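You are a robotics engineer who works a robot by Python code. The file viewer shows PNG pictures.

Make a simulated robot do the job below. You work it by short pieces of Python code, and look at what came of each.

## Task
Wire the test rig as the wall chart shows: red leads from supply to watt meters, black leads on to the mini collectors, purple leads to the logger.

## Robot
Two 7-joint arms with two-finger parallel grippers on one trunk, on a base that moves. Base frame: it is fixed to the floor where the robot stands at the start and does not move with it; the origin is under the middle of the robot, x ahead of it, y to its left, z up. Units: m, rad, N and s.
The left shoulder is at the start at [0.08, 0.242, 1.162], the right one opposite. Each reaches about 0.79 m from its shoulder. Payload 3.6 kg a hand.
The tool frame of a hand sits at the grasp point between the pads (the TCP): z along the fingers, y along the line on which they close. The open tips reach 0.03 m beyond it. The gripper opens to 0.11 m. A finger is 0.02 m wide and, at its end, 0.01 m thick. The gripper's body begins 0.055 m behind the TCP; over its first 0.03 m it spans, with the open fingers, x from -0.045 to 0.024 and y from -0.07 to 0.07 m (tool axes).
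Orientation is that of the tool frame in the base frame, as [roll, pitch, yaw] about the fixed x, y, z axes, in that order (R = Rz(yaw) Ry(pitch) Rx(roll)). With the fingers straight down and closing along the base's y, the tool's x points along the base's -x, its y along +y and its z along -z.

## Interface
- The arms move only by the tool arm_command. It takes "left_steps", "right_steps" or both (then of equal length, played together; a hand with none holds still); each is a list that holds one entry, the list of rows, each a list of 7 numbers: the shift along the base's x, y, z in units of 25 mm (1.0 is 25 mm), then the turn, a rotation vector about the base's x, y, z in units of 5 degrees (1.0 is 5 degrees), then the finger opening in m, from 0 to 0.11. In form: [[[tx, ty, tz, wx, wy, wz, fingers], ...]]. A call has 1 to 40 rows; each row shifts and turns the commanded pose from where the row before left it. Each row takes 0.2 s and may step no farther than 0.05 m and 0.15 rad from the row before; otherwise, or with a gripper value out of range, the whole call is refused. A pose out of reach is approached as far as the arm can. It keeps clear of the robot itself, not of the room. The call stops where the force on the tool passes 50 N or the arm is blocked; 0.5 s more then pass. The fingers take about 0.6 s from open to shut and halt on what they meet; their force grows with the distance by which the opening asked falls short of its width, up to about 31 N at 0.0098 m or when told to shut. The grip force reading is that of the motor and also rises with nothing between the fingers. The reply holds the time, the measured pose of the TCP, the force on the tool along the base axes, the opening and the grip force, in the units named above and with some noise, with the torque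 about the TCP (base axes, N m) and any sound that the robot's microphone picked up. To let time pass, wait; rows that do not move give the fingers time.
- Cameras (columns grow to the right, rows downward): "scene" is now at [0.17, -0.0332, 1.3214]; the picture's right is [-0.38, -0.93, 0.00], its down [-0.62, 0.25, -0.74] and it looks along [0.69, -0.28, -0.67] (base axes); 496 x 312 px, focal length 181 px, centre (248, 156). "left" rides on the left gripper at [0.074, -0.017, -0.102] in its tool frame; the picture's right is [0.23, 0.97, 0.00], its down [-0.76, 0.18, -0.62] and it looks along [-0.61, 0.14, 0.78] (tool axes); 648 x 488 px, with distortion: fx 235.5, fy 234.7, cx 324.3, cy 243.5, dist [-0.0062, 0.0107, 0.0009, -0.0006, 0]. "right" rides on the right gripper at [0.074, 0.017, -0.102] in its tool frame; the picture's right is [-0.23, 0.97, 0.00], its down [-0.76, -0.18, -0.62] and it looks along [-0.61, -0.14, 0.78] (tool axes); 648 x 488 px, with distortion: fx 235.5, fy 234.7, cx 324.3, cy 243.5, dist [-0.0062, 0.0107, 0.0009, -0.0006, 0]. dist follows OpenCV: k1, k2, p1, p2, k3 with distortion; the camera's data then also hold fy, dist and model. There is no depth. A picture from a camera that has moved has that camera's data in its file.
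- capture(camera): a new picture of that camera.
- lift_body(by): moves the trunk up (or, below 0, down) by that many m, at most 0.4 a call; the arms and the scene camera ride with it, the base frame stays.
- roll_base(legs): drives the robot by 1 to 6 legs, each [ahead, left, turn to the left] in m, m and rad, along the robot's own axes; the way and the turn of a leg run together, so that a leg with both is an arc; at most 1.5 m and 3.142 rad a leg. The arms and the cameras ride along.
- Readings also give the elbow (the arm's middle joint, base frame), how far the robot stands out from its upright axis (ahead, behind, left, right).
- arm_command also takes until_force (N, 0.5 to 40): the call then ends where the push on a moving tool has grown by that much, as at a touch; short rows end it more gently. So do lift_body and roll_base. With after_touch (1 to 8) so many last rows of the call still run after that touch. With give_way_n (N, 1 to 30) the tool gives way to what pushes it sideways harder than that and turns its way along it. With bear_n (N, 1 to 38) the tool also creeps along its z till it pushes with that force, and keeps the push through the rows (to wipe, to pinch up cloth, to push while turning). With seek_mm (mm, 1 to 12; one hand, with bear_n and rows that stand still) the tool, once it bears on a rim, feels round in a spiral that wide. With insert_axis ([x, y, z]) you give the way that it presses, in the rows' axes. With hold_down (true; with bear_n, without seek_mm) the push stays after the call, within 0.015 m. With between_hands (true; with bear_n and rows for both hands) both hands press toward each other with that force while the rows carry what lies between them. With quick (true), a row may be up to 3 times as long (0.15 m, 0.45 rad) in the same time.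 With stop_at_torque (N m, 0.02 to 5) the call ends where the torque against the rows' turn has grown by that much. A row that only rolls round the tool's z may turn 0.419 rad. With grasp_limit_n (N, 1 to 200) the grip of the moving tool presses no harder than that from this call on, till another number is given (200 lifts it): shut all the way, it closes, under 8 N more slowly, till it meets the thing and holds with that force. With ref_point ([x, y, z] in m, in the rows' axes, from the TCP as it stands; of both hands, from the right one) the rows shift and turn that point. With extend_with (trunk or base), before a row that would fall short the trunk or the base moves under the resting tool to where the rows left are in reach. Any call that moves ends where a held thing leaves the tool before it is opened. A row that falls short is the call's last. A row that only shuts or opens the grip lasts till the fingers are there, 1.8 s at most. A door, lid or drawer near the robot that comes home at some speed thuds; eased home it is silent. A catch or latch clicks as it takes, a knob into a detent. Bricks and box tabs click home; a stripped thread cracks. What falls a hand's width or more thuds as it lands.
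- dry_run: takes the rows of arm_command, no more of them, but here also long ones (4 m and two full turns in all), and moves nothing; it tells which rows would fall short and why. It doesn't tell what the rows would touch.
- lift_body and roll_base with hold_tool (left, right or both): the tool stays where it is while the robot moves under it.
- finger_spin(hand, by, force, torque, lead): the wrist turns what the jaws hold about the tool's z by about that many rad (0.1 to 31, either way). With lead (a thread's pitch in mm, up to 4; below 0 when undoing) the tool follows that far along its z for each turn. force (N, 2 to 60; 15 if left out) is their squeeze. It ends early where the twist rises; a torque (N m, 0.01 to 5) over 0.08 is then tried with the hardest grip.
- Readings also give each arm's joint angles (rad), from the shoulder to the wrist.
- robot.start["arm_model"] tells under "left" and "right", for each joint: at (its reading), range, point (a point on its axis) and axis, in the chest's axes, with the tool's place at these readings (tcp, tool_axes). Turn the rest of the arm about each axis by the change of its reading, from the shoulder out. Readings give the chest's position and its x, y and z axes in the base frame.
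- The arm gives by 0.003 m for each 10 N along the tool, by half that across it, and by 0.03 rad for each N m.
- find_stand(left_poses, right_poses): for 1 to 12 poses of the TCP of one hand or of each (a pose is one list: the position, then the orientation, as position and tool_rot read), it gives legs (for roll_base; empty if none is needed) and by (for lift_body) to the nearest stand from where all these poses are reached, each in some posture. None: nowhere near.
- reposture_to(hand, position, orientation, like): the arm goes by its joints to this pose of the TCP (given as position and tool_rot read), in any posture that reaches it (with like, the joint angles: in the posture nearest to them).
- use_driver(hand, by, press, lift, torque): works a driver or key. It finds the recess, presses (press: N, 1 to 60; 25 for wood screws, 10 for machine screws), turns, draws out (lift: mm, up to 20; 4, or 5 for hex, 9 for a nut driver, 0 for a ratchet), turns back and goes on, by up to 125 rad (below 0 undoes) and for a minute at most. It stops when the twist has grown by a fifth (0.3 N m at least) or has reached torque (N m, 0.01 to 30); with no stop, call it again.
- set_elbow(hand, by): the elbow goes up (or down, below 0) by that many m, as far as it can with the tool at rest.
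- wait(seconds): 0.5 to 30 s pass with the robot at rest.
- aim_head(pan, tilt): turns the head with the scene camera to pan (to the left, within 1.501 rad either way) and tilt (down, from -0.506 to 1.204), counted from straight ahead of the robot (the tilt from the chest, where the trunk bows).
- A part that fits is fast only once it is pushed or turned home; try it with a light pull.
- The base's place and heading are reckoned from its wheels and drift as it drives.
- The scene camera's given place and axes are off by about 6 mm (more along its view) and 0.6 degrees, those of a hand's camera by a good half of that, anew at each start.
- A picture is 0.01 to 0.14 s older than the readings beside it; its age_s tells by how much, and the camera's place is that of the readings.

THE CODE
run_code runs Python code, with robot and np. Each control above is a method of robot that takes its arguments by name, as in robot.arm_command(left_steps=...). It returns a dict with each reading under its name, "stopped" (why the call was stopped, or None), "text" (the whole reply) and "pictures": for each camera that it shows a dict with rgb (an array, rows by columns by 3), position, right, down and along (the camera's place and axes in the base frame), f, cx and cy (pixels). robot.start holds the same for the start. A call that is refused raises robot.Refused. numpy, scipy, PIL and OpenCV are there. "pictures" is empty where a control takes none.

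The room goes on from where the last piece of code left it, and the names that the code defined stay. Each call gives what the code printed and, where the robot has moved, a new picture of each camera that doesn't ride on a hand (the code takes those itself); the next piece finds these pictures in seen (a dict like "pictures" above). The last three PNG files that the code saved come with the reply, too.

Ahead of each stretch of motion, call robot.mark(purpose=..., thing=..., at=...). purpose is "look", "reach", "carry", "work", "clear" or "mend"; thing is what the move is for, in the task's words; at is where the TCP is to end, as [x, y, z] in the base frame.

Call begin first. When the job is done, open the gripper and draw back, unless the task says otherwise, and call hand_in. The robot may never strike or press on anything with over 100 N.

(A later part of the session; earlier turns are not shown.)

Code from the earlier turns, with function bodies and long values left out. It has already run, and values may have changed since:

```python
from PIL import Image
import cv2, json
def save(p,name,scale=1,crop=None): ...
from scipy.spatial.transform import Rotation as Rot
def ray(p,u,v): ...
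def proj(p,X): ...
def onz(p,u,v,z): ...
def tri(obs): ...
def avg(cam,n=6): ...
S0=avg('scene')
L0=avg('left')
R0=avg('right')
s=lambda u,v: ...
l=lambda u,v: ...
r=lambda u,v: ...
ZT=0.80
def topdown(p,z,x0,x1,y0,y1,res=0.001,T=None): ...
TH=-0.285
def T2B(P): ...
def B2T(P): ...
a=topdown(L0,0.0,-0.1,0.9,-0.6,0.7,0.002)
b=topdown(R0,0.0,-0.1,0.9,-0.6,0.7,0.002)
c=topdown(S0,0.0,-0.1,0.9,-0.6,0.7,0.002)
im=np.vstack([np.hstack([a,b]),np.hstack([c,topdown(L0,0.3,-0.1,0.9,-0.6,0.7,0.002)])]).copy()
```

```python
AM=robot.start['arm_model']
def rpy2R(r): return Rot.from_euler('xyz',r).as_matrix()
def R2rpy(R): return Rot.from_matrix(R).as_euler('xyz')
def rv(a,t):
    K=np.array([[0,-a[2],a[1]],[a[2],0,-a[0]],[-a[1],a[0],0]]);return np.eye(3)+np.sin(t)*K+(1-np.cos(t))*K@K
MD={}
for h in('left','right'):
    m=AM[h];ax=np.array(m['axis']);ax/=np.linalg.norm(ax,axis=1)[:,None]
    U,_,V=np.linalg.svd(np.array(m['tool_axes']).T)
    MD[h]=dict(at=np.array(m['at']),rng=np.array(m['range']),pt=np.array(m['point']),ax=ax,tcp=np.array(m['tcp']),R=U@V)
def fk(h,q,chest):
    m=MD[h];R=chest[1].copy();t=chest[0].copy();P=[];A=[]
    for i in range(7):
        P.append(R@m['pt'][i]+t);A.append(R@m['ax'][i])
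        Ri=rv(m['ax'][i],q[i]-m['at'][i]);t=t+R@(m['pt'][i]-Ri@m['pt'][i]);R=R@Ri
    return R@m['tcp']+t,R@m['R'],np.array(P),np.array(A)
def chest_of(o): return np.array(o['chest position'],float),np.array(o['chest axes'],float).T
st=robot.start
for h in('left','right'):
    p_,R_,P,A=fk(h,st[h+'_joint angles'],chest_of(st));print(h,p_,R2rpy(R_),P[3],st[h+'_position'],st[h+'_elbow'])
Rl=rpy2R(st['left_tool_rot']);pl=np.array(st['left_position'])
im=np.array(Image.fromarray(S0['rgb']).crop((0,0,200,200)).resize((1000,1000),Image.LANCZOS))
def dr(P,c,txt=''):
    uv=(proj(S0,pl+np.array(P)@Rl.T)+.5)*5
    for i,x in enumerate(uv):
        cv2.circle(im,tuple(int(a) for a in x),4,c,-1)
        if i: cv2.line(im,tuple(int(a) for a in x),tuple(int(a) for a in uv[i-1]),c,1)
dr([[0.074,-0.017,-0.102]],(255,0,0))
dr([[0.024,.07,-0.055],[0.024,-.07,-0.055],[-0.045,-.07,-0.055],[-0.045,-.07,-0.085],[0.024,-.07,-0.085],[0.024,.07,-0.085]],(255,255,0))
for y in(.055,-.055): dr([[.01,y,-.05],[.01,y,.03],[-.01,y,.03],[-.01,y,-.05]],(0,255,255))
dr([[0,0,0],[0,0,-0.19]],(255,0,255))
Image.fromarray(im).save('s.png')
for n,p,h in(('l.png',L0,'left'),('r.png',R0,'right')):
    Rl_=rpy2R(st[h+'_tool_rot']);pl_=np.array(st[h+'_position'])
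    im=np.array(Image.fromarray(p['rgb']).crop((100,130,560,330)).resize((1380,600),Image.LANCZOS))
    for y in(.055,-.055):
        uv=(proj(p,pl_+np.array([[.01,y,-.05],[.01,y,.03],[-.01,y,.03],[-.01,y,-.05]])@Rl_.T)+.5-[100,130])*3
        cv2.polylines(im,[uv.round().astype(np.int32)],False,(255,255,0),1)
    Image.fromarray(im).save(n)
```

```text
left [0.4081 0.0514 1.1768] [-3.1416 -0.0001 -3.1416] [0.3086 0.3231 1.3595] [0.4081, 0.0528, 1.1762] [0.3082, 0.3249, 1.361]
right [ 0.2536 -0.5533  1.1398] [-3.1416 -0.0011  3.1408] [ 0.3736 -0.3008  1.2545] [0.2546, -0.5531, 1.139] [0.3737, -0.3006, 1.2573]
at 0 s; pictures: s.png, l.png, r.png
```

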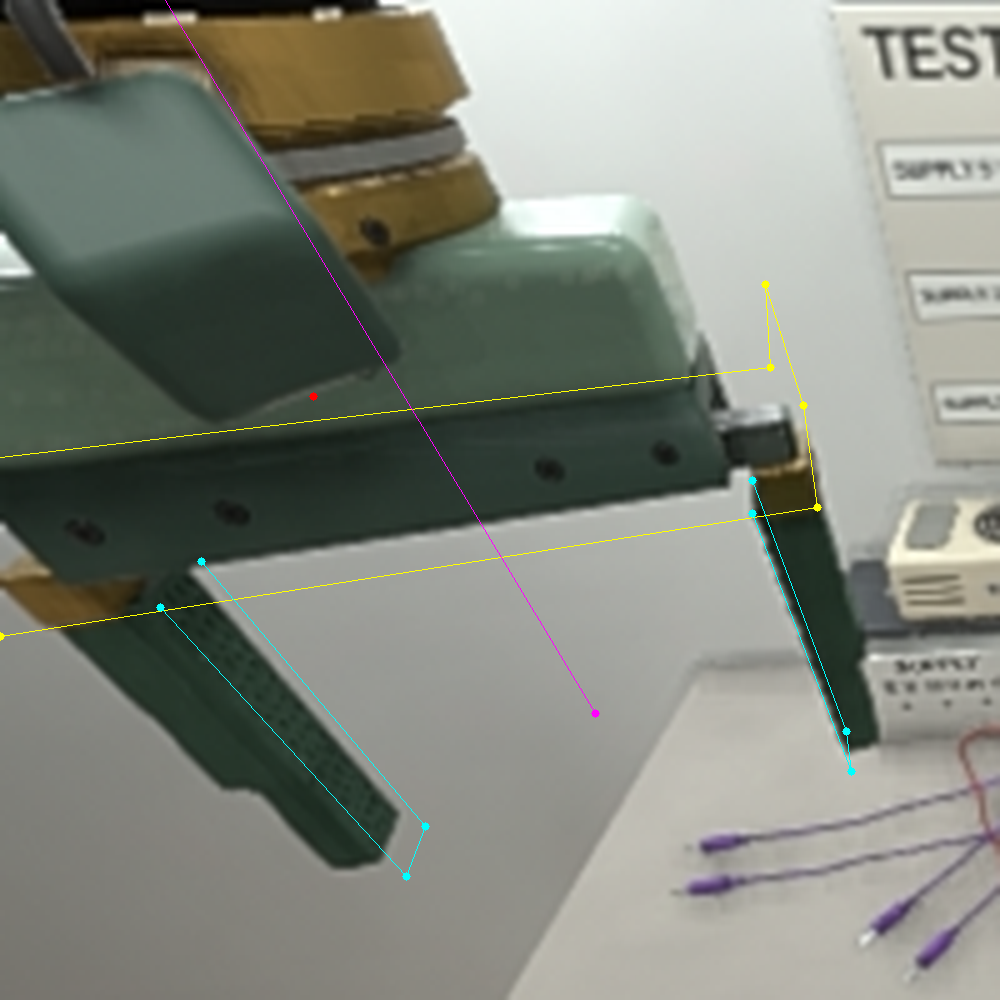

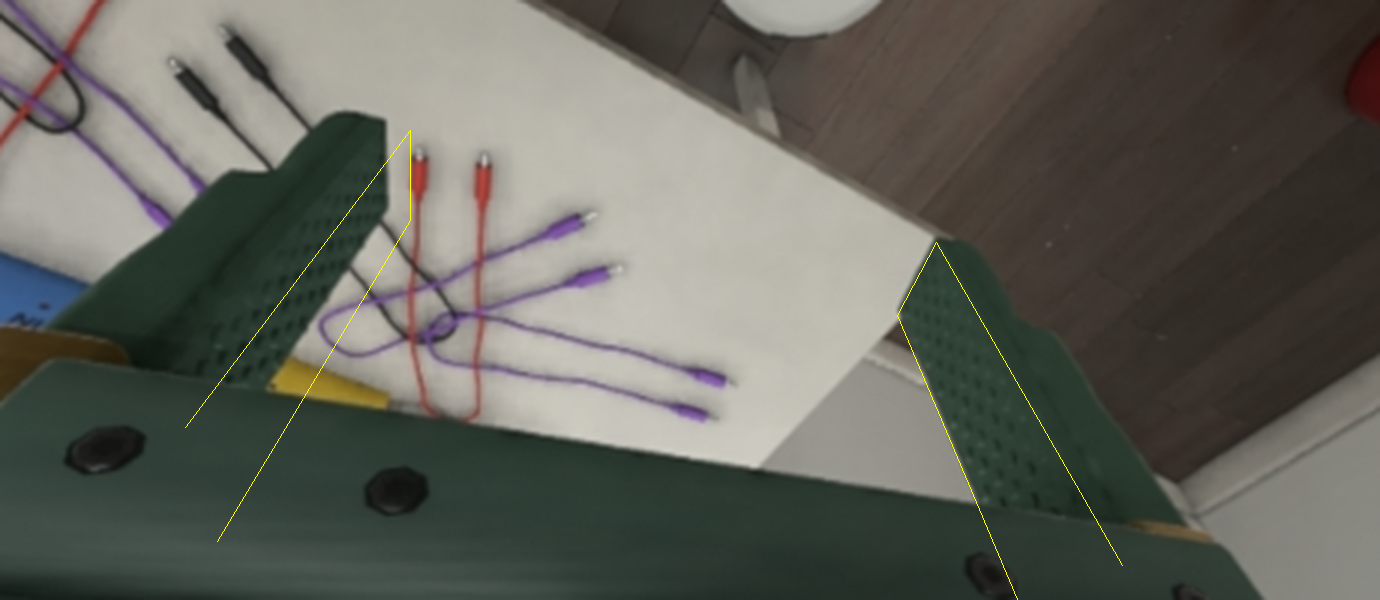

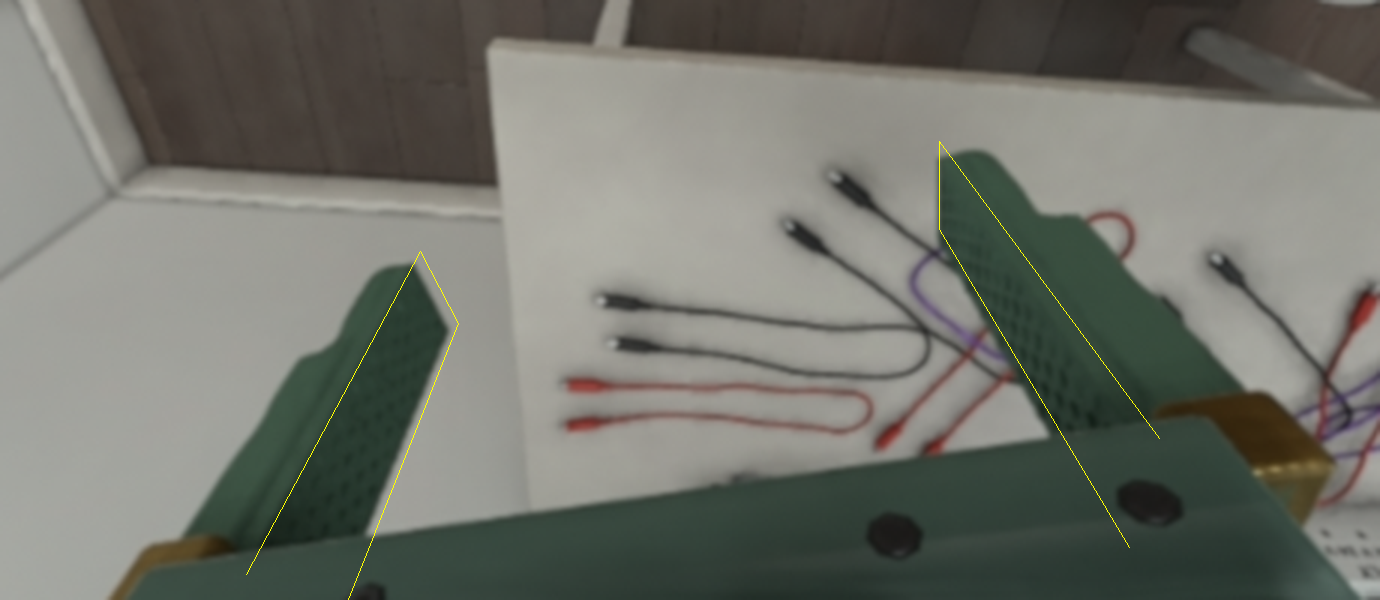

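```python
def Rz(a): return rv(np.array([0,0,1.]),a)
def grasp_R(yaw,phi,opt,roll=0):
    # plug points along yaw; fingers tilted by phi toward the plug tip. A: camera behind, B: camera over the tip
    z=np.array([np.sin(phi),0,-np.cos(phi)]);x=np.array([np.cos(phi),0,np.sin(phi)])*(1 if opt=='B' else -1)
    return Rz(yaw)@rv(np.array([1.,0,0]),roll)@np.stack([x,np.cross(z,x),z],1)
def sp1(w,p,q):
    p=p-w*(w@p);q=q-w*(w@q);return np.arctan2(w@np.cross(p,q),p@q)
def sph(a1,a2,a3,R):
    # rv(a1)rv(a2)rv(a3)=R
    p=a3;q=R@a3;c=a1@a2
    al=(c*(a2@p)-a1@q)/(c*c-1);be=(c*(a1@q)-a2@p)/(c*c-1);n=np.cross(a1,a2)
    g=(1-al*al-be*be-2*al*be*c)/(n@n)
    if g<0: return []
    out=[]
    for s_ in(1,-1):
        z=al*a1+be*a2+s_*np.sqrt(g)*n;t2=sp1(a2,p,z);t1=sp1(a1,z,q)
        R3=(rv(a1,t1)@rv(a2,t2)).T@R;e=np.cross(a3,a2);out.append(np.array([t1,t2,sp1(a3,e,R3@e)]))
    return out
wrap=lambda a:(a+np.pi)%(2*np.pi)-np.pi
def ik_all(h,p,R,chest,sw=np.radians(np.arange(-20,121,10))):
    m=MD[h];p=chest[1].T@(p-chest[0]);R=chest[1].T@R
    S=m['pt'][1];E=m['pt'][3];W=m['pt'][5];Rt=R@m['R'].T
    Wd=p+Rt@(W-m['tcp']);D=np.linalg.norm(Wd-S)
    a=m['ax'][3];u=W-E;v=S-E;up=u-a*(a@u);vp=v-a*(a@v);d2=D*D-(a@(u-v))**2
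    c=(up@up+vp@vp-d2)/(2*np.linalg.norm(up)*np.linalg.norm(vp))
    if abs(c)>1: return []
    out=[]
    for s_ in(1,-1):
        q4=wrap(sp1(a,up,vp)+s_*np.arccos(c)+m['at'][3])
        if not m['rng'][3,0]+.25<q4<m['rng'][3,1]: continue
        R4=rv(a,q4-m['at'][3]);W1=E+R4@u
        e1=(W1-S)/D;e2=(E-S)-e1*(e1@(E-S));e2/=np.linalg.norm(e2);F0=np.stack([e1,e2,np.cross(e1,e2)],1)
        f1=(Wd-S)/D;dn=-chest[1][2];dn=dn-f1*(f1@dn);dn/=np.linalg.norm(dn)
        for w in sw:
            f2=rv(f1,w*(1 if h=='left' else -1))@dn;Rs=np.stack([f1,f2,np.cross(f1,f2)],1)@F0.T
            for A in sph(*m['ax'][:3],Rs):
                for B in sph(*m['ax'][4:],(Rs@R4).T@Rt):
                    q=wrap(np.r_[A+m['at'][:3],q4,B+m['at'][4:]])
                    mg=np.min(np.minimum(q-m['rng'][:,0],m['rng'][:,1]-q))
                    if mg>0: out.append((w,q,mg,chest[0]+chest[1]@(S+Rs@(E-S))))
    return out
for h in('left','right'):
    for w,q,mg,e in ik_all(h,np.array(st[h+'_position']),rpy2R(st[h+'_tool_rot']),chest_of(st),np.radians(np.arange(60,181,20))): print(h,round(np.degrees(w)),q,e)
px=dict(R1a=(371,460,180),R1b=(410,455,180),R2a=(684,375,-33),R2b=(714,400,-36),R3a=(935,462,-90),R3b=(918,498,-97),K1a=(530,478,-145),K1b=(501,504,-145),K2a=(756,587,-143),K2b=(724,608,-143),K3a=(877,526,-112),K3b=(874,564,-107),P1a=(198,297,85),P1b=(193,337,85),P2a=(294,406,127),P2b=(318,441,127),P3a=(566,384,33),P3b=(533,406,33))
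PL={k:(B2T([1.15-.0012*r_,.4-.0012*c_,.806]),np.radians(a)-TH) for k,(c_,r_,a) in px.items()}
for k in PL: print(k,PL[k][0],np.degrees(wrap(PL[k][1])).round())
def onu(p,u,v,U):
    o,d=ray(p,u,v);o=B2T(o);d=B2T(d);return o+d*(U-o[0])/d[0]
for n,(u,v) in dict(S5=(188,848),S12=(236,845),S24=(285,842),YI=(384,836),YO=(430,833),YD=(476,831),GI=(542,826),GO=(589,823),BI=(700,817),BO=(745,814),BD=(790,812),LA=(882,807),LB=(927,804),LC=(971,801),Cc=(293,707),Ck=(586,691),Co=(868,679)).items(): print(n,onu(S0,150+u/6-.42,v/6-.42,.838))
print('Co',B2T(tri([(S0,150+868/6-.42,679/6-.42),(L0,2/3-.33,60+553/3-.33)])[0]),'Cc',B2T(tri([(S0,150+293/6-.42,707/6-.42),(R0,250+923/3-.33,130+646/3-.33)])[0]))
print('BO',B2T(tri([(S0,150+745/6-.42,814/6-.42),(L0,291/3-.33,60+497/3-.33)])[0]),'S12',B2T(tri([(S0,150+236/6-.42,845/6-.42),(R0,250+911/3-.33,130+535/3-.33)])[0]))
```

```text
left 80 [ 1.9599  0.311  -1.1552  1.7488 -2.3574  2.6495 -2.6948] [0.3755 0.3111 1.2395]
left 100 [ 2.2246  0.3757 -1.4813  1.7488  2.8235 -2.1627  2.1915] [0.3452 0.3285 1.3038]
left 100 [ 2.2246  0.3757 -1.4813  1.7488 -1.8261  2.1629 -2.458 ] [0.3452 0.3285 1.3038]
left 120 [ 2.4994  0.3554 -1.8166  1.7488  2.85   -1.8278  1.8567] [0.3043 0.3231 1.3643]
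left 120 [ 2.4994  0.3554 -1.8166  1.7488 -1.4426  1.828  -2.4358] [0.3043 0.3231 1.3643]
left 140 [ 2.7477  0.2543 -2.128   1.7488 -1.0883  1.5777 -2.5324] [0.2577 0.2956 1.4136]
left 160 [ 2.9485  0.0893 -2.399   1.7488 -0.7329  1.4156 -2.7284] [0.211  0.2493 1.4458]
right 80 [ 1.3838  1.9822 -0.7909  1.9139 -2.2725  2.5227  2.1812] [-0.0118 -0.5367  1.2171]
right 100 [ 1.0092  2.1891 -0.6787  1.9139  2.7214 -2.0491  0.6179] [-0.0283 -0.5073  1.2887]
right 100 [ 1.0092  2.1891 -0.6787  1.9139 -1.7971  2.0491  2.3825] [-0.0283 -0.5073  1.2887]
right 120 [ 0.7465  2.4027 -0.697   1.9139  2.7426 -1.6985  0.2906] [-0.0202 -0.4664  1.3559]
right 120 [ 0.7465  2.4027 -0.697   1.9139 -1.433   1.6985  2.3983] [-0.0202 -0.4664  1.3559]
R1a [0.5866 0.1248 0.806 ] -164.0
R1b [0.6055 0.0815 0.806 ] -164.0
R2a [ 0.7901 -0.207   0.806 ] -17.0
R2b [ 0.7714 -0.25    0.806 ] -20.0
R3a [ 0.7746 -0.5254  0.806 ] -74.0
R3b [ 0.7274 -0.518   0.806 ] -81.0
K1a [ 0.6195 -0.0644  0.806 ] -129.0
K1b [ 0.5798 -0.0398  0.806 ] -129.0
K2a [ 0.5702 -0.3615  0.806 ] -127.0
K2b [ 0.5352 -0.3317  0.806 ] -127.0
K3a [ 0.6813 -0.4802  0.806 ] -96.0
K3b [ 0.6365 -0.4896  0.806 ] -91.0
P1a [0.7159 0.379  0.806 ] 101.0
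P1b [0.6682 0.3712 0.806 ] 101.0
P2a [0.6228 0.2316 0.806 ] 143.0
P2b [0.5906 0.1922 0.806 ] 143.0
P3a [ 0.7399 -0.0742  0.806 ] 49.0
P3b [ 0.7034 -0.0436  0.806 ] 49.0
S5 [0.838  0.2462 0.8359]
S12 [0.838  0.2116 0.836 ]
S24 [0.838  0.176  0.8361]
YI [0.838  0.1034 0.8362]
YO [0.838  0.0693 0.8365]
YD [0.838  0.0351 0.8358]
GI [ 0.838  -0.0144  0.8368]
GO [ 0.838 -0.05   0.837]
BI [ 0.838  -0.1348  0.8365]
BO [ 0.838  -0.1696  0.8368]
BD [ 0.838  -0.2046  0.8361]
LA [ 0.838  -0.2769  0.8357]
LB [ 0.838  -0.3126  0.836 ]
LC [ 0.838  -0.3476  0.8364]
Cc [0.838  0.1501 0.9474]
Ck [ 0.838  -0.048   0.9483]
Co [ 0.838  -0.2465  0.9466]
Co [ 0.8294 -0.2427  0.9461] Cc [0.8598 0.1545 0.9349]
BO [ 0.8037 -0.1591  0.8573] S12 [0.8416 0.2126 0.834 ]
at 0 s; pictures: none, as the robot has not moved
```

```python
SK={k:np.array([.838,v,.836]) for k,v in dict(S5=.246,S12=.211,S24=.176,YI=.104,YO=.069,YD=.034,GI=-.015,GO=-.05,GD=-.085,BI=-.135,BO=-.17,BD=-.205,LA=-.277,LB=-.312,LC=-.347).items()}
SK.update(Cc=np.array([.85,.152,.94]),Ck=np.array([.85,-.048,.94]),Co=np.array([.85,-.247,.94]))
def chestT(ub,vb,z=1.164,lean=0.169,dx=0.061,hd=0):
    return np.array([ub,vb,z])+Rz(hd)@[dx,0,0],Rz(hd)@rv(np.array([0,1.,0]),lean)
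def poseP(c,yaw,phi,opt,roll=0):
    R=grasp_R(yaw,phi,opt,roll);return c-0.022*R[:,2],R
def summ(h,p,R,ch):
    s=ik_all(h,p,R,ch,np.radians(np.arange(20,111,10)))
    o=[]
    for sg in(-1,1):
        t=[x for x in s if x[1][5]*sg>0 and x[2]>.1 and x[3][2]>.92]
        if t: b=min(t,key=lambda x:abs(x[0]-1.1));o.append('%3d-%3d q5%5.1f q6%5.1f q7%5.1f'%(np.degrees(t[0][0])+.1,np.degrees(t[-1][0])+.1,*b[1][4:]))
        else: o.append(' '*31)
    return ' | '.join(o)
ch=chestT(.2,-.1)
for opt,phi in(('A',35),('B',45)):
  print('=====',opt,phi)
  for k in ['S5','S24','YO','GI','GD','BI','BD','LA','LC','Cc','Ck','Co']+[k for k in PL if k[-1]=='a']:
    if k in SK: p,R=poseP(SK[k]-[.02,0,0],0,np.radians(phi),opt)
    else: p,R=poseP(*PL[k],np.radians(phi),opt)
    print('%4s L'%k,summ('left',p,R,ch),' R',summ('right',p,R,ch))
```

```text
===== A 35
  S5 L  40-110 q5  1.1 q6 -1.4 q7  0.9 |  70-110 q5 -2.7 q6  1.3 q7 -2.9  R                                 |                                
 S24 L  40-110 q5  1.0 q6 -1.5 q7  1.1 |  90-110 q5 -2.7 q6  1.2 q7 -2.4  R                                 |                                
  YO L  40-110 q5  1.0 q6 -1.6 q7  1.4 | 100-110 q5 -2.7 q6  1.2 q7 -2.1  R                                 |                                
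  GI L  30-110 q5  0.9 q6 -1.7 q7  1.6 | 100-110 q5 -2.7 q6  1.3 q7 -2.0  R  30-110 q5  0.9 q6 -1.6 q7  1.7 |  30-110 q5 -2.7 q6  1.4 q7 -2.1
  GD L  20-110 q5  0.9 q6 -1.7 q7  1.6 |  30-110 q5  2.7 q6  1.8 q7 -2.9  R  20-110 q5  0.9 q6 -1.7 q7  1.7 |  30-110 q5  2.7 q6  1.8 q7 -2.8
  BI L  20-110 q5  0.9 q6 -1.6 q7  1.7 |  30-110 q5  2.7 q6  1.7 q7 -2.8  R  20-110 q5  0.9 q6 -1.7 q7  1.6 | 100-110 q5 -2.7 q6  1.3 q7 -2.0
  BD L  40-110 q5  0.9 q6 -1.5 q7  1.6 |  90-110 q5 -2.7 q6  1.4 q7 -2.1  R  30-110 q5  0.9 q6 -1.6 q7  1.5 | 100-110 q5 -2.7 q6  1.3 q7 -2.0
  LA L                                 |                                  R  40-110 q5  1.0 q6 -1.6 q7  1.4 | 100-110 q5 -2.7 q6  1.2 q7 -2.1
  LC L                                 |                                  R  40-110 q5  1.0 q6 -1.5 q7  1.2 |  90-110 q5 -2.7 q6  1.2 q7 -2.4
  Cc L  20-110 q5  1.3 q6 -1.8 q7  1.3 |  20-110 q5 -2.7 q6  1.5 q7 -2.6  R                                 |                                
  Ck L  20-110 q5  1.2 q6 -1.9 q7  1.7 |  90-110 q5 -2.7 q6  1.6 q7 -2.3  R  20-110 q5  1.1 q6 -1.9 q7  1.7 |  40-110 q5  2.7 q6  2.0 q7 -2.9
  Co L                                 |                                  R  20-110 q5  1.2 q6 -1.9 q7  1.5 |  20-110 q5 -2.7 q6  1.5 q7 -2.4
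 R1a L  60-110 q5  2.5 q6 -2.6 q7 -1.0 |  60-110 q5 -2.8 q6  2.6 q7  0.0  R                                 |                                
 R2a L  20-110 q5  0.9 q6 -1.4 q7  1.4 |  90-110 q5 -2.7 q6  1.2 q7 -2.2  R  40-110 q5  0.9 q6 -1.8 q7  2.0 |  40-110 q5  2.7 q6  1.9 q7 -2.5
 R3a L                                 |                                  R  30-110 q5  1.1 q6 -2.1 q7  2.4 |  30-110 q5  2.8 q6  2.1 q7 -2.2
 K1a L  40-110 q5  2.1 q6 -1.8 q7 -0.8 |  40-110 q5 -2.2 q6  1.8 q7  1.3  R                                 |                                
 K2a L                                 |                                  R  90-110 q5  2.3 q6 -2.4 q7 -1.9 |  90-110 q5 -2.7 q6  2.4 q7 -0.6
 K3a L                                 |                                  R  70- 80 q5  1.7 q6 -2.7 q7 -2.8 |  70-110 q5  2.6 q6  2.7 q7 -1.9
 P1a L  20- 50 q5  1.2 q6 -2.5 q7  2.9 |  20-110 q5  2.6 q6  2.4 q7 -2.1  R                                 |                                
 P2a L  80-110 q5  2.4 q6 -2.7 q7 -1.8 |  90-110 q5 -2.7 q6  2.5 q7 -0.8  R                                 |                                
 P3a L  20- 60 q5  1.3 q6 -2.4 q7  2.9 |  20-110 q5  2.7 q6  2.4 q7 -2.0  R  40-110 q5  1.1 q6 -1.3 q7  0.7 |  80-110 q5 -2.6 q6  1.0 q7 -2.9
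===== B 45
  S5 L  40-110 q5  0.8 q6 -1.2 q7 -2.2 |                                  R                                 |                                
 S24 L  50-110 q5  0.8 q6 -1.3 q7 -2.0 |                                  R                                 |                                
  YO L  50-110 q5  0.7 q6 -1.5 q7 -1.7 |                                  R                                 |                                
  GI L  40-110 q5  0.7 q6 -1.6 q7 -1.5 |  40- 40 q5  2.7 q6  1.6 q7  0.4  R  20-110 q5  0.7 q6 -1.6 q7 -1.4 |  20-110 q5  2.8 q6  1.6 q7  0.7
  GD L  30-110 q5  0.7 q6 -1.6 q7 -1.4 |  30- 50 q5  2.8 q6  1.6 q7  0.6  R  30-110 q5  0.7 q6 -1.6 q7 -1.4 |  30- 50 q5  2.8 q6  1.6 q7  0.7
  BI L  20-110 q5  0.7 q6 -1.6 q7 -1.4 |  20- 50 q5  2.7 q6  1.6 q7  0.7  R  40-110 q5  0.7 q6 -1.6 q7 -1.4 |  40- 40 q5  2.7 q6  1.6 q7  0.5
  BD L  30-110 q5  0.7 q6 -1.5 q7 -1.4 |  30-110 q5  2.6 q6  1.6 q7  0.7  R  40-110 q5  0.7 q6 -1.5 q7 -1.6 |  40- 40 q5  2.7 q6  1.6 q7  0.4
  LA L                                 |                                  R  50-110 q5  0.7 q6 -1.5 q7 -1.7 |                                
  LC L                                 |                                  R  50-110 q5  0.7 q6 -1.3 q7 -1.9 |                                
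  Cc L  30-110 q5  1.0 q6 -1.6 q7 -1.9 | 100-110 q5 -2.7 q6  1.2 q7  1.0  R                                 |                                
  Ck L  20-110 q5  1.0 q6 -1.8 q7 -1.4 |  20-110 q5  2.7 q6  1.9 q7  0.2  R  20-110 q5  0.9 q6 -1.8 q7 -1.4 |  20-110 q5  2.8 q6  1.9 q7  0.5
  Co L                                 |                                  R  20-110 q5  1.0 q6 -1.8 q7 -1.6 |  20-110 q5  2.7 q6  1.9 q7 -0.0
 R1a L  70-110 q5  2.7 q6 -2.5 q7  2.0 | 100-110 q5 -1.7 q6  2.0 q7 -2.9  R                                 |                                
 R2a L  20-110 q5  0.6 q6 -1.3 q7 -1.6 |  20- 30 q5  2.7 q6  1.4 q7  0.4  R  50-110 q5  0.7 q6 -1.8 q7 -1.1 |  50- 60 q5  2.7 q6  1.8 q7  0.9
 R3a L                                 |                                  R  40-110 q5  0.9 q6 -2.2 q7 -0.6 |  40- 70 q5  2.5 q6  2.2 q7  1.0
 K1a L  40-110 q5  2.2 q6 -1.8 q7  2.2 |  40-110 q5 -2.0 q6  1.8 q7 -2.0  R                                 |                                
 K2a L                                 |                                  R  90-110 q5  2.6 q6 -2.8 q7  1.5 | 100-110 q5 -2.6 q6  2.4 q7  2.5
 K3a L                                 |                                  R  80-110 q5  1.8 q6 -2.7 q7  0.5 |  80- 80 q5  2.6 q6  2.7 q7  1.3
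 P1a L  30-110 q5  1.2 q6 -2.5 q7 -0.1 |  30- 70 q5  2.4 q6  2.5 q7  1.0  R                                 |                                
 P2a L 100-110 q5  2.5 q6 -2.5 q7  1.1 | 100-110 q5 -2.6 q6  2.5 q7  2.3  R                                 |                                
 P3a L  20-110 q5  1.2 q6 -2.5 q7 -0.2 |  20-110 q5  2.4 q6  2.5 q7  1.1  R  50-110 q5  0.9 q6 -1.0 q7 -2.5 |  70- 90 q5 -2.7 q6  0.9 q7  0.3
at 0 s; pictures: none, as the robot has not moved
```

```python
def best(h,p,R,ch,sws=np.radians(np.arange(30,121,15))):
    s=[x for x in ik_all(h,p,R,ch,sws) if x[1][5]<0 and x[3][2]>.93]
    return max(s,key=lambda x:x[2]) if s else None
ph=np.radians(35)
jobs=[('left','R1a'),('left','R2b'),('right','R2a'),('right','R3a'),('left','K1a'),('right','K2b'),('right','K3b'),('left','P1a'),('left','P2b'),('left','P3a'),('right','P3b'),('left','S5'),('left','BD'),('left','LA'),('right','S24'),('right','YI'),('right','GO'),('right','LC'),('right','Cc'),('left','Co')]
print(' '*20,' '.join('%5s'%(h[0]+k) for h,k in jobs))
for z in(1.164,1.24):
 for ub in(.18,.23,.28):
  for vb in(-.08,-.14):
    ch=chestT(ub,vb,z);o=[]
    for h,k in jobs:
        if k in SK:
            rl=0
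            if (h=='right' and SK[k][1]>0.05): rl=.4
            if (h=='left' and SK[k][1]<-0.22): rl=-.4
            p,R=poseP(SK[k]-[.02,0,0],0,ph,'B',rl)
        else: p,R=poseP(*PL[k],ph,'B')
        b=best(h,p,R,ch);o.append('%5.2f'%b[2] if b else '  -  ')
    print('%5.2f %5.2f %6.2f  '%(z,ub,vb),' '.join(o))
```

```text
lR1a  lR2b  rR2a  rR3a  lK1a  rK2b  rK3b  lP1a  lP2b  lP3a  rP3b   lS5   lBD   lLA  rS24   rYI   rGO   rLC   rCc   lCo
 1.16  0.18  -0.08    0.42  0.09  0.80  1.08  0.69  0.55  0.64  0.78  0.51  0.26  0.75  0.96  0.02   -     -    0.05  0.42  0.93   -    0.18
 1.16  0.18  -0.14    0.39  0.33  0.63  0.99  0.68  0.54  0.60  0.90  0.57  0.47  0.58  0.77  0.29  0.27   -     -    0.20  0.93   -    0.40
 1.16  0.23  -0.08    0.47  0.18  0.78  0.99  0.69  0.45  0.53  0.71  0.56  0.33  0.66  0.73  0.16  0.13   -    0.19  0.49  0.70  0.01  0.27
 1.16  0.23  -0.14    0.45  0.39  0.69  0.88  0.70  0.53  0.52  0.80  0.61  0.50  0.62  0.81  0.38  0.36   -     -    0.29  0.70   -    0.47
 1.16  0.28  -0.08    0.56  0.22  0.59  0.77  0.63  0.29  0.35  0.70  0.53  0.35  0.50  0.53  0.22  0.20   -    0.24  0.53  0.50  0.08  0.31
 1.16  0.28  -0.14    0.53  0.42  0.71  0.73  0.57  0.38  0.34  0.78  0.52  0.52  0.63  0.61  0.42  0.40   -    0.01  0.34  0.50   -    0.51
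 1.24  0.18  -0.08    0.62   -    0.73  0.99  0.74  0.63  0.83  0.98  0.66  0.16  0.69  0.96   -     -     -     -    0.34  1.03   -    0.13
 1.24  0.18  -0.14    0.62  0.25  0.56  0.96  0.83  0.68  0.75  0.85  0.69  0.40  0.53  0.81  0.20  0.15   -     -    0.07  0.99   -    0.37
 1.24  0.23  -0.08    0.68  0.11  0.82  1.14  0.83  0.64  0.71  0.90  0.68  0.27  0.77  0.89  0.08  0.03   -    0.10  0.44  0.86   -    0.25
 1.24  0.23  -0.14    0.66  0.34  0.64  1.04  0.85  0.69  0.67  1.02  0.66  0.47  0.58  0.85  0.32  0.29   -     -    0.23  0.86   -    0.45
 1.24  0.28  -0.08    0.74  0.18  0.78  0.95  0.75  0.49  0.55  0.82  0.71  0.33  0.68  0.69  0.17  0.14   -    0.19  0.50  0.66  0.06  0.30
 1.24  0.28  -0.14    0.71  0.39  0.69  0.91  0.76  0.57  0.54  0.94  0.64  0.51  0.62  0.77  0.38  0.36   -     -    0.30  0.66   -    0.50
at 0 s; pictures: none, as the robot has not moved
```

```python
def table(jobs,stands):
  print(' '*26,' '.join('%5s'%(j[0][0]+j[1]) for j in jobs))
  for z,ub,vb,hd in stands:
    ch=chestT(ub,vb,z,hd=np.radians(hd));o=[]
    for h,k,ph,rl in jobs:
        p,R=poseP(SK[k]-[.02,0,0],0,np.radians(ph),'B',np.radians(rl)) if k in SK else poseP(*PL[k],np.radians(ph),'B')
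        b=best(h,p,R,ch);o.append('%5.2f'%b[2] if b else '  -  ')
    print('%5.2f %5.2f %6.2f %4d    '%(z,ub,vb,hd),' '.join(o))
L_,R_='left','right'
jobsA=[(L_,'R1a',35,0),(L_,'S5',35,0),(L_,'GI',35,0),(L_,'R2a',35,0),(R_,'R2a',35,0),(R_,'R3a',35,0),(R_,'S24',35,10),(R_,'S12',35,20),(R_,'YI',35,0),(R_,'BI',35,0),(L_,'K1a',35,0),(R_,'K1b',15,0),(R_,'K2b',35,0),(R_,'K3b',35,0),(L_,'YO',35,0),(R_,'Co',15,0),(R_,'Cc',25,0),(R_,'BO',35,0)]
table(jobsA,[(z,ub,vb,hd) for z in(1.164,) for ub in(.22,.26) for vb in(-.09,-.12) for hd in(10,16,24,32)])
jobsB=[(L_,'P1a',35,0),(L_,'P2b',35,0),(L_,'P3a',35,0),(R_,'P3a',35,0),(L_,'GD',35,0),(L_,'YD',35,0),(L_,'BD',35,0),(L_,'LA',35,0),(L_,'LB',35,0),(L_,'LC',35,0),(R_,'LC',35,0),(R_,'BD',35,0)]
table(jobsB,[(z,ub,vb,hd) for z in(1.164,) for ub in(.22,.26) for vb in(-.12,) for hd in(0,-10,-20)])
```

```text
lR1a   lS5   lGI  lR2a  rR2a  rR3a  rS24  rS12   rYI   rBI  lK1a  rK1b  rK2b  rK3b   lYO   rCo   rCc   rBO
 1.16  0.22  -0.09   10      0.42  0.98  0.54  0.05  0.65  0.86   -     -    0.15  0.75  0.65  0.56  0.34  0.42  0.76  0.81   -    0.68
 1.16  0.22  -0.09   16      0.40  0.91  0.38   -    0.55  0.77  0.15  0.11  0.34  0.63  0.49  0.70  0.26  0.36  0.60  0.70  0.10  0.57
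 1.16  0.22  -0.09   24      0.39  0.72  0.16   -    0.42  0.69  0.41  0.38  0.57  0.49  0.27  0.58  0.16  0.29  0.38  0.56  0.41  0.44
 1.16  0.22  -0.09   32      0.27  0.46   -     -    0.31  0.64  0.65  0.62  0.79  0.37  0.02  0.44  0.08  0.25  0.15  0.45  0.67  0.33
 1.16  0.22  -0.12   10      0.40  0.88  0.62  0.16  0.70  0.83   -     -     -    0.81  0.67  0.47  0.38  0.41  0.84  0.84   -    0.74
 1.16  0.22  -0.12   16      0.39  0.81  0.46   -    0.59  0.74   -     -    0.21  0.69  0.57  0.60  0.29  0.34  0.67  0.72   -    0.62
 1.16  0.22  -0.12   24      0.38  0.66  0.25   -    0.46  0.65  0.28  0.25  0.46  0.55  0.35  0.68  0.19  0.26  0.45  0.58  0.27  0.49
 1.16  0.22  -0.12   32      0.32  0.44  0.00   -    0.35  0.59  0.54  0.51  0.69  0.42  0.10  0.53  0.10  0.21  0.22  0.46  0.55  0.37
 1.16  0.26  -0.09   10      0.46  0.79  0.60  0.12  0.51  0.69  0.01   -    0.20  0.60  0.67  0.55  0.22  0.29  0.80  0.63   -    0.53
 1.16  0.26  -0.09   16      0.43  0.91  0.46   -    0.41  0.62  0.20  0.17  0.37  0.49  0.57  0.62  0.14  0.23  0.69  0.52  0.19  0.43
 1.16  0.26  -0.09   24      0.41  0.85  0.26   -    0.30  0.55  0.43  0.40  0.57  0.36  0.38  0.49  0.05  0.18  0.49  0.40  0.44  0.31
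 1.16  0.26  -0.09   32      0.39  0.61  0.06   -    0.20  0.50  0.64  0.62  0.78  0.25  0.17  0.36   -    0.15  0.28  0.29  0.68  0.20
 1.16  0.26  -0.12   10      0.44  0.82  0.69  0.22  0.56  0.66   -     -    0.07  0.66  0.70  0.45  0.26  0.28  0.77  0.66   -    0.59
 1.16  0.26  -0.12   16      0.42  0.93  0.54  0.09  0.46  0.59  0.05  0.01  0.25  0.55  0.65  0.58  0.18  0.21  0.76  0.54  0.02  0.48
 1.16  0.26  -0.12   24      0.39  0.82  0.35   -    0.34  0.51  0.31  0.28  0.47  0.42  0.45  0.59  0.08  0.15  0.56  0.41  0.32  0.35
 1.16  0.26  -0.12   32      0.38  0.65  0.15   -    0.23  0.46  0.54  0.51  0.68  0.29  0.25  0.45   -    0.11  0.35  0.30  0.57  0.24
                            lP1a  lP2b  lP3a  rP3a   lGD   lYD   lBD   lLA   lLB   lLC   rLC   rBD
 1.16  0.22  -0.12    0      0.78  0.58  0.45  0.74  0.68  0.78  0.29   -     -     -    0.74  0.82
 1.16  0.22  -0.12  -10      0.91  0.59  0.63  0.50  0.77  0.59  0.56  0.31  0.16   -    0.92  0.57
 1.16  0.22  -0.12  -20      0.83  0.46  0.54  0.26  0.58  0.44  0.82  0.59  0.46  0.33  0.65  0.30
 1.16  0.26  -0.12    0      0.75  0.58  0.45  0.70  0.72  0.61  0.34  0.08   -     -    0.57  0.71
 1.16  0.26  -0.12  -10      0.77  0.44  0.54  0.55  0.62  0.44  0.58  0.34  0.21  0.06  0.75  0.63
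 1.16  0.26  -0.12  -20      0.68  0.32  0.51  0.33  0.44  0.29  0.75  0.59  0.48  0.35  0.75  0.39
at 0 s; pictures: none, as the robot has not moved
```

```python
robot.mark(purpose='look',thing='leads on the table and the room for the base',at=st['right_position'])
o=robot.aim_head(pan=-0.35,tilt=1.05)
print(o['text'])
S1=avg('scene');save(S1,'s.png',2.6)
im=topdown(S1,0.05,-0.1,0.7,-0.5,0.5,0.001).copy()
for x in np.arange(0,0.7,0.1): cv2.line(im,(0,int((0.7-x)/.001)),(1000,int((0.7-x)/.001)),(255,255,0),1);cv2.putText(im,'%.1f'%x,(0,int((0.7-x)/.001)),0,.5,(255,0,0))
for y in np.arange(-0.4,0.5,0.1): cv2.line(im,(int((0.5-y)/.001),0),(int((0.5-y)/.001),800),(255,255,0),1);cv2.putText(im,'%.1f'%y,(int((0.5-y)/.001),12),0,.5,(255,0,0))
Image.fromarray(im).save('l.png')
```

```text
clock: 1.2
left_position: [0.4081, 0.0528, 1.1762]
left_tool_rot: [-3.141, 0.0, -3.141]
left_wrist_force: [-0.1, 0.0, 0.4]
left_moment: [0.02, -0.01, -0.01]
left_finger_gap: 0.1096
left_finger_force: 0.1
left_joint angles: [2.475, 0.356, -1.785, 1.744, 2.845, -1.857, 1.887]
left_elbow: [0.3082, 0.3249, 1.361]
right_position: [0.2546, -0.5531, 1.139]
right_tool_rot: [-3.141, 0.0, -3.14]
right_wrist_force: [-0.1, 0.3, 0.1]
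right_moment: [0.02, 0.01, 0.01]
right_finger_gap: 0.11
right_finger_force: 0.1
right_joint angles: [2.012, 0.101, 1.189, 1.913, 0.375, 2.255, 0.22]
right_elbow: [0.3737, -0.3006, 1.2573]
trunk travel left (down, up): [-0.278, 0.485]
robot x, y, heading: [0.001, 0.0035, -0.003]
stands out: [0.463, 0.286, 0.386, 0.623]
chest position: [0.0612, -0.0008, 1.1642]
chest axes: [[0.9858, 0.0, -0.1681], [0.0, 1.0, 0.0001], [0.1681, -0.0001, 0.9858]]
head pan, tilt: [-0.353, 1.051]
at 1 s; pictures: scene, s.png, l.png
```

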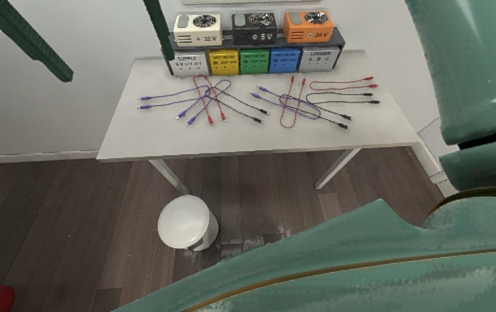

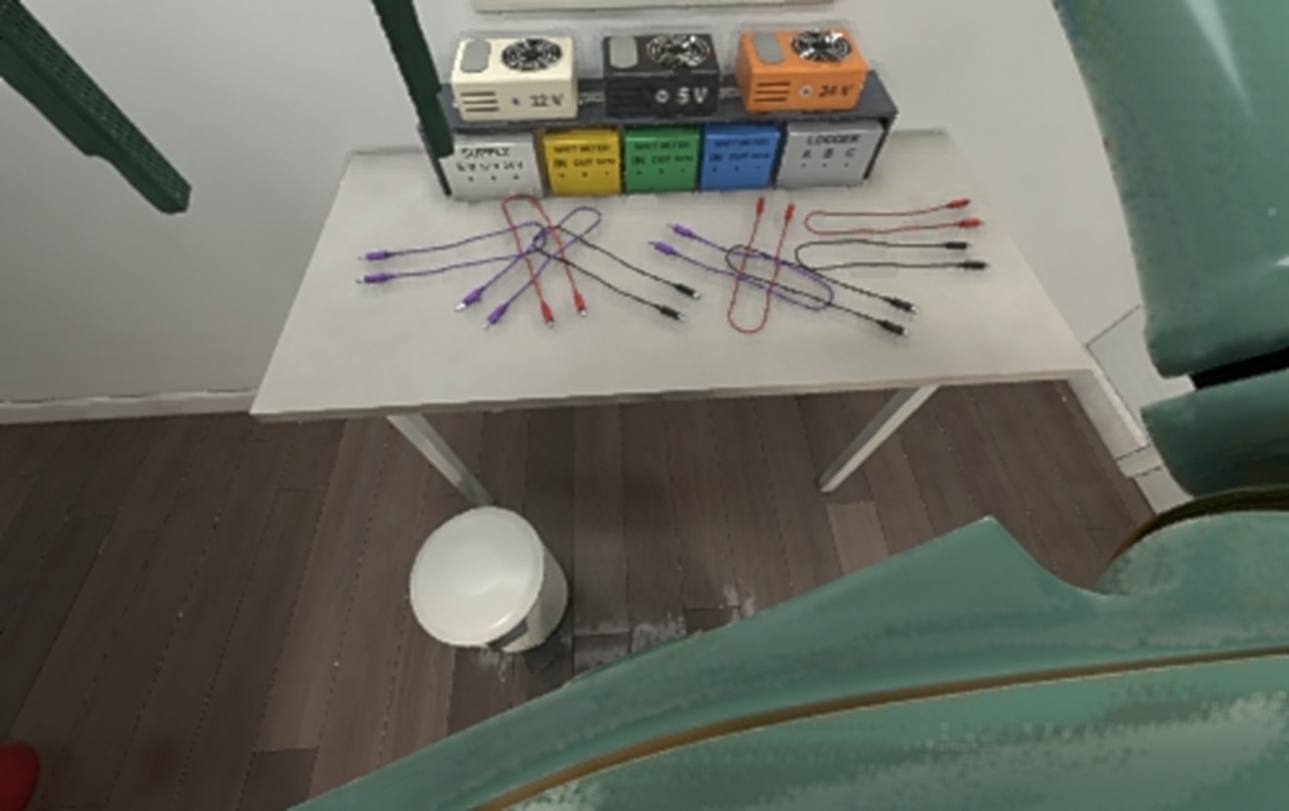

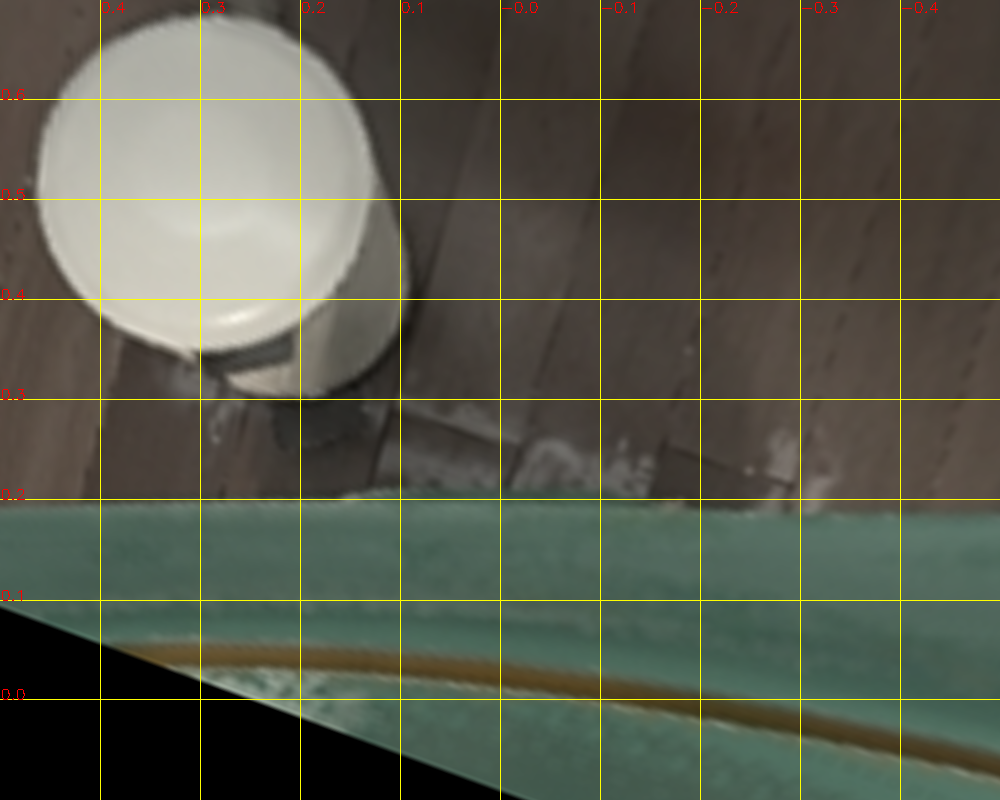

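```python
print('side wall',B2T(onz(R0,225/1.5,278/1.5,0)),B2T(onz(R0,180/1.5,178/1.5,0)),B2T(onz(S1,1150/2.6,490/2.6,0)))
VIEWS=[]
def snap(cam,n=4,tag=''):
    p=avg(cam,n);p['cam']=cam;p['tag']=tag;p['obs']={k:v for k,v in O.items() if k not in('pictures','text')};VIEWS.append(p);return p
for p,c,ob in((S0,'scene',st),(L0,'left',st),(R0,'right',st),(S1,'scene',o)):
    p['cam']=c;p['obs']={k:v for k,v in ob.items() if k not in('pictures','text')};VIEWS.append(p)
robot.mark(purpose='reach',thing='red leads on the table',at=[0.49,-0.69,1.139])
O=robot.roll_base(legs=[[0.04,-0.11,0],[0.128,-0.058,0.134]])
print(O['text'])
S2=snap('scene');L2=snap('left');R2=snap('right')
save(S2,'s.png',2.6);save(L2,'l.png',3,(60,60,500,330));save(R2,'r.png',3,(200,60,648,330))
```

```text
side wall [ 0.9448 -1.408   0.    ] [ 0.6088 -1.4102  0.    ] [ 0.5187 -1.4593  0.    ]
clock: 4.1
left_position: [0.5699, -0.0556, 1.1771]
left_tool_rot: [-3.141, -0.002, -3.013]
left_wrist_force: [0.7, 0.4, 0.7]
left_moment: [0.02, -0.01, 0.04]
left_finger_gap: 0.1096
left_finger_force: 0.1
left_joint angles: [2.475, 0.356, -1.785, 1.742, 2.847, -1.859, 1.887]
left_elbow: [0.4315, 0.1997, 1.3633]
right_position: [0.493, -0.6758, 1.14]
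right_tool_rot: [-3.139, -0.003, -3.013]
right_wrist_force: [-0.3, 0.5, 0.6]
right_moment: [-0.01, 0.03, 0.0]
right_finger_gap: 0.11
right_finger_force: 0.1
right_joint angles: [2.012, 0.101, 1.189, 1.913, 0.375, 2.255, 0.22]
right_elbow: [0.58, -0.4121, 1.2537]
trunk travel left (down, up): [-0.278, 0.485]
robot x, y, heading: [0.1696, -0.1564, 0.129]
stands out: [0.464, 0.307, 0.386, 0.623]
chest position: [0.2314, -0.1525, 1.1655]
chest axes: [[0.9775, 0.1262, -0.1689], [-0.128, 0.9918, 0.0002], [0.1675, 0.0215, 0.9856]]
head pan, tilt: [-0.353, 1.051]
at 4 s; pictures: scene, s.png, l.png, r.png
```

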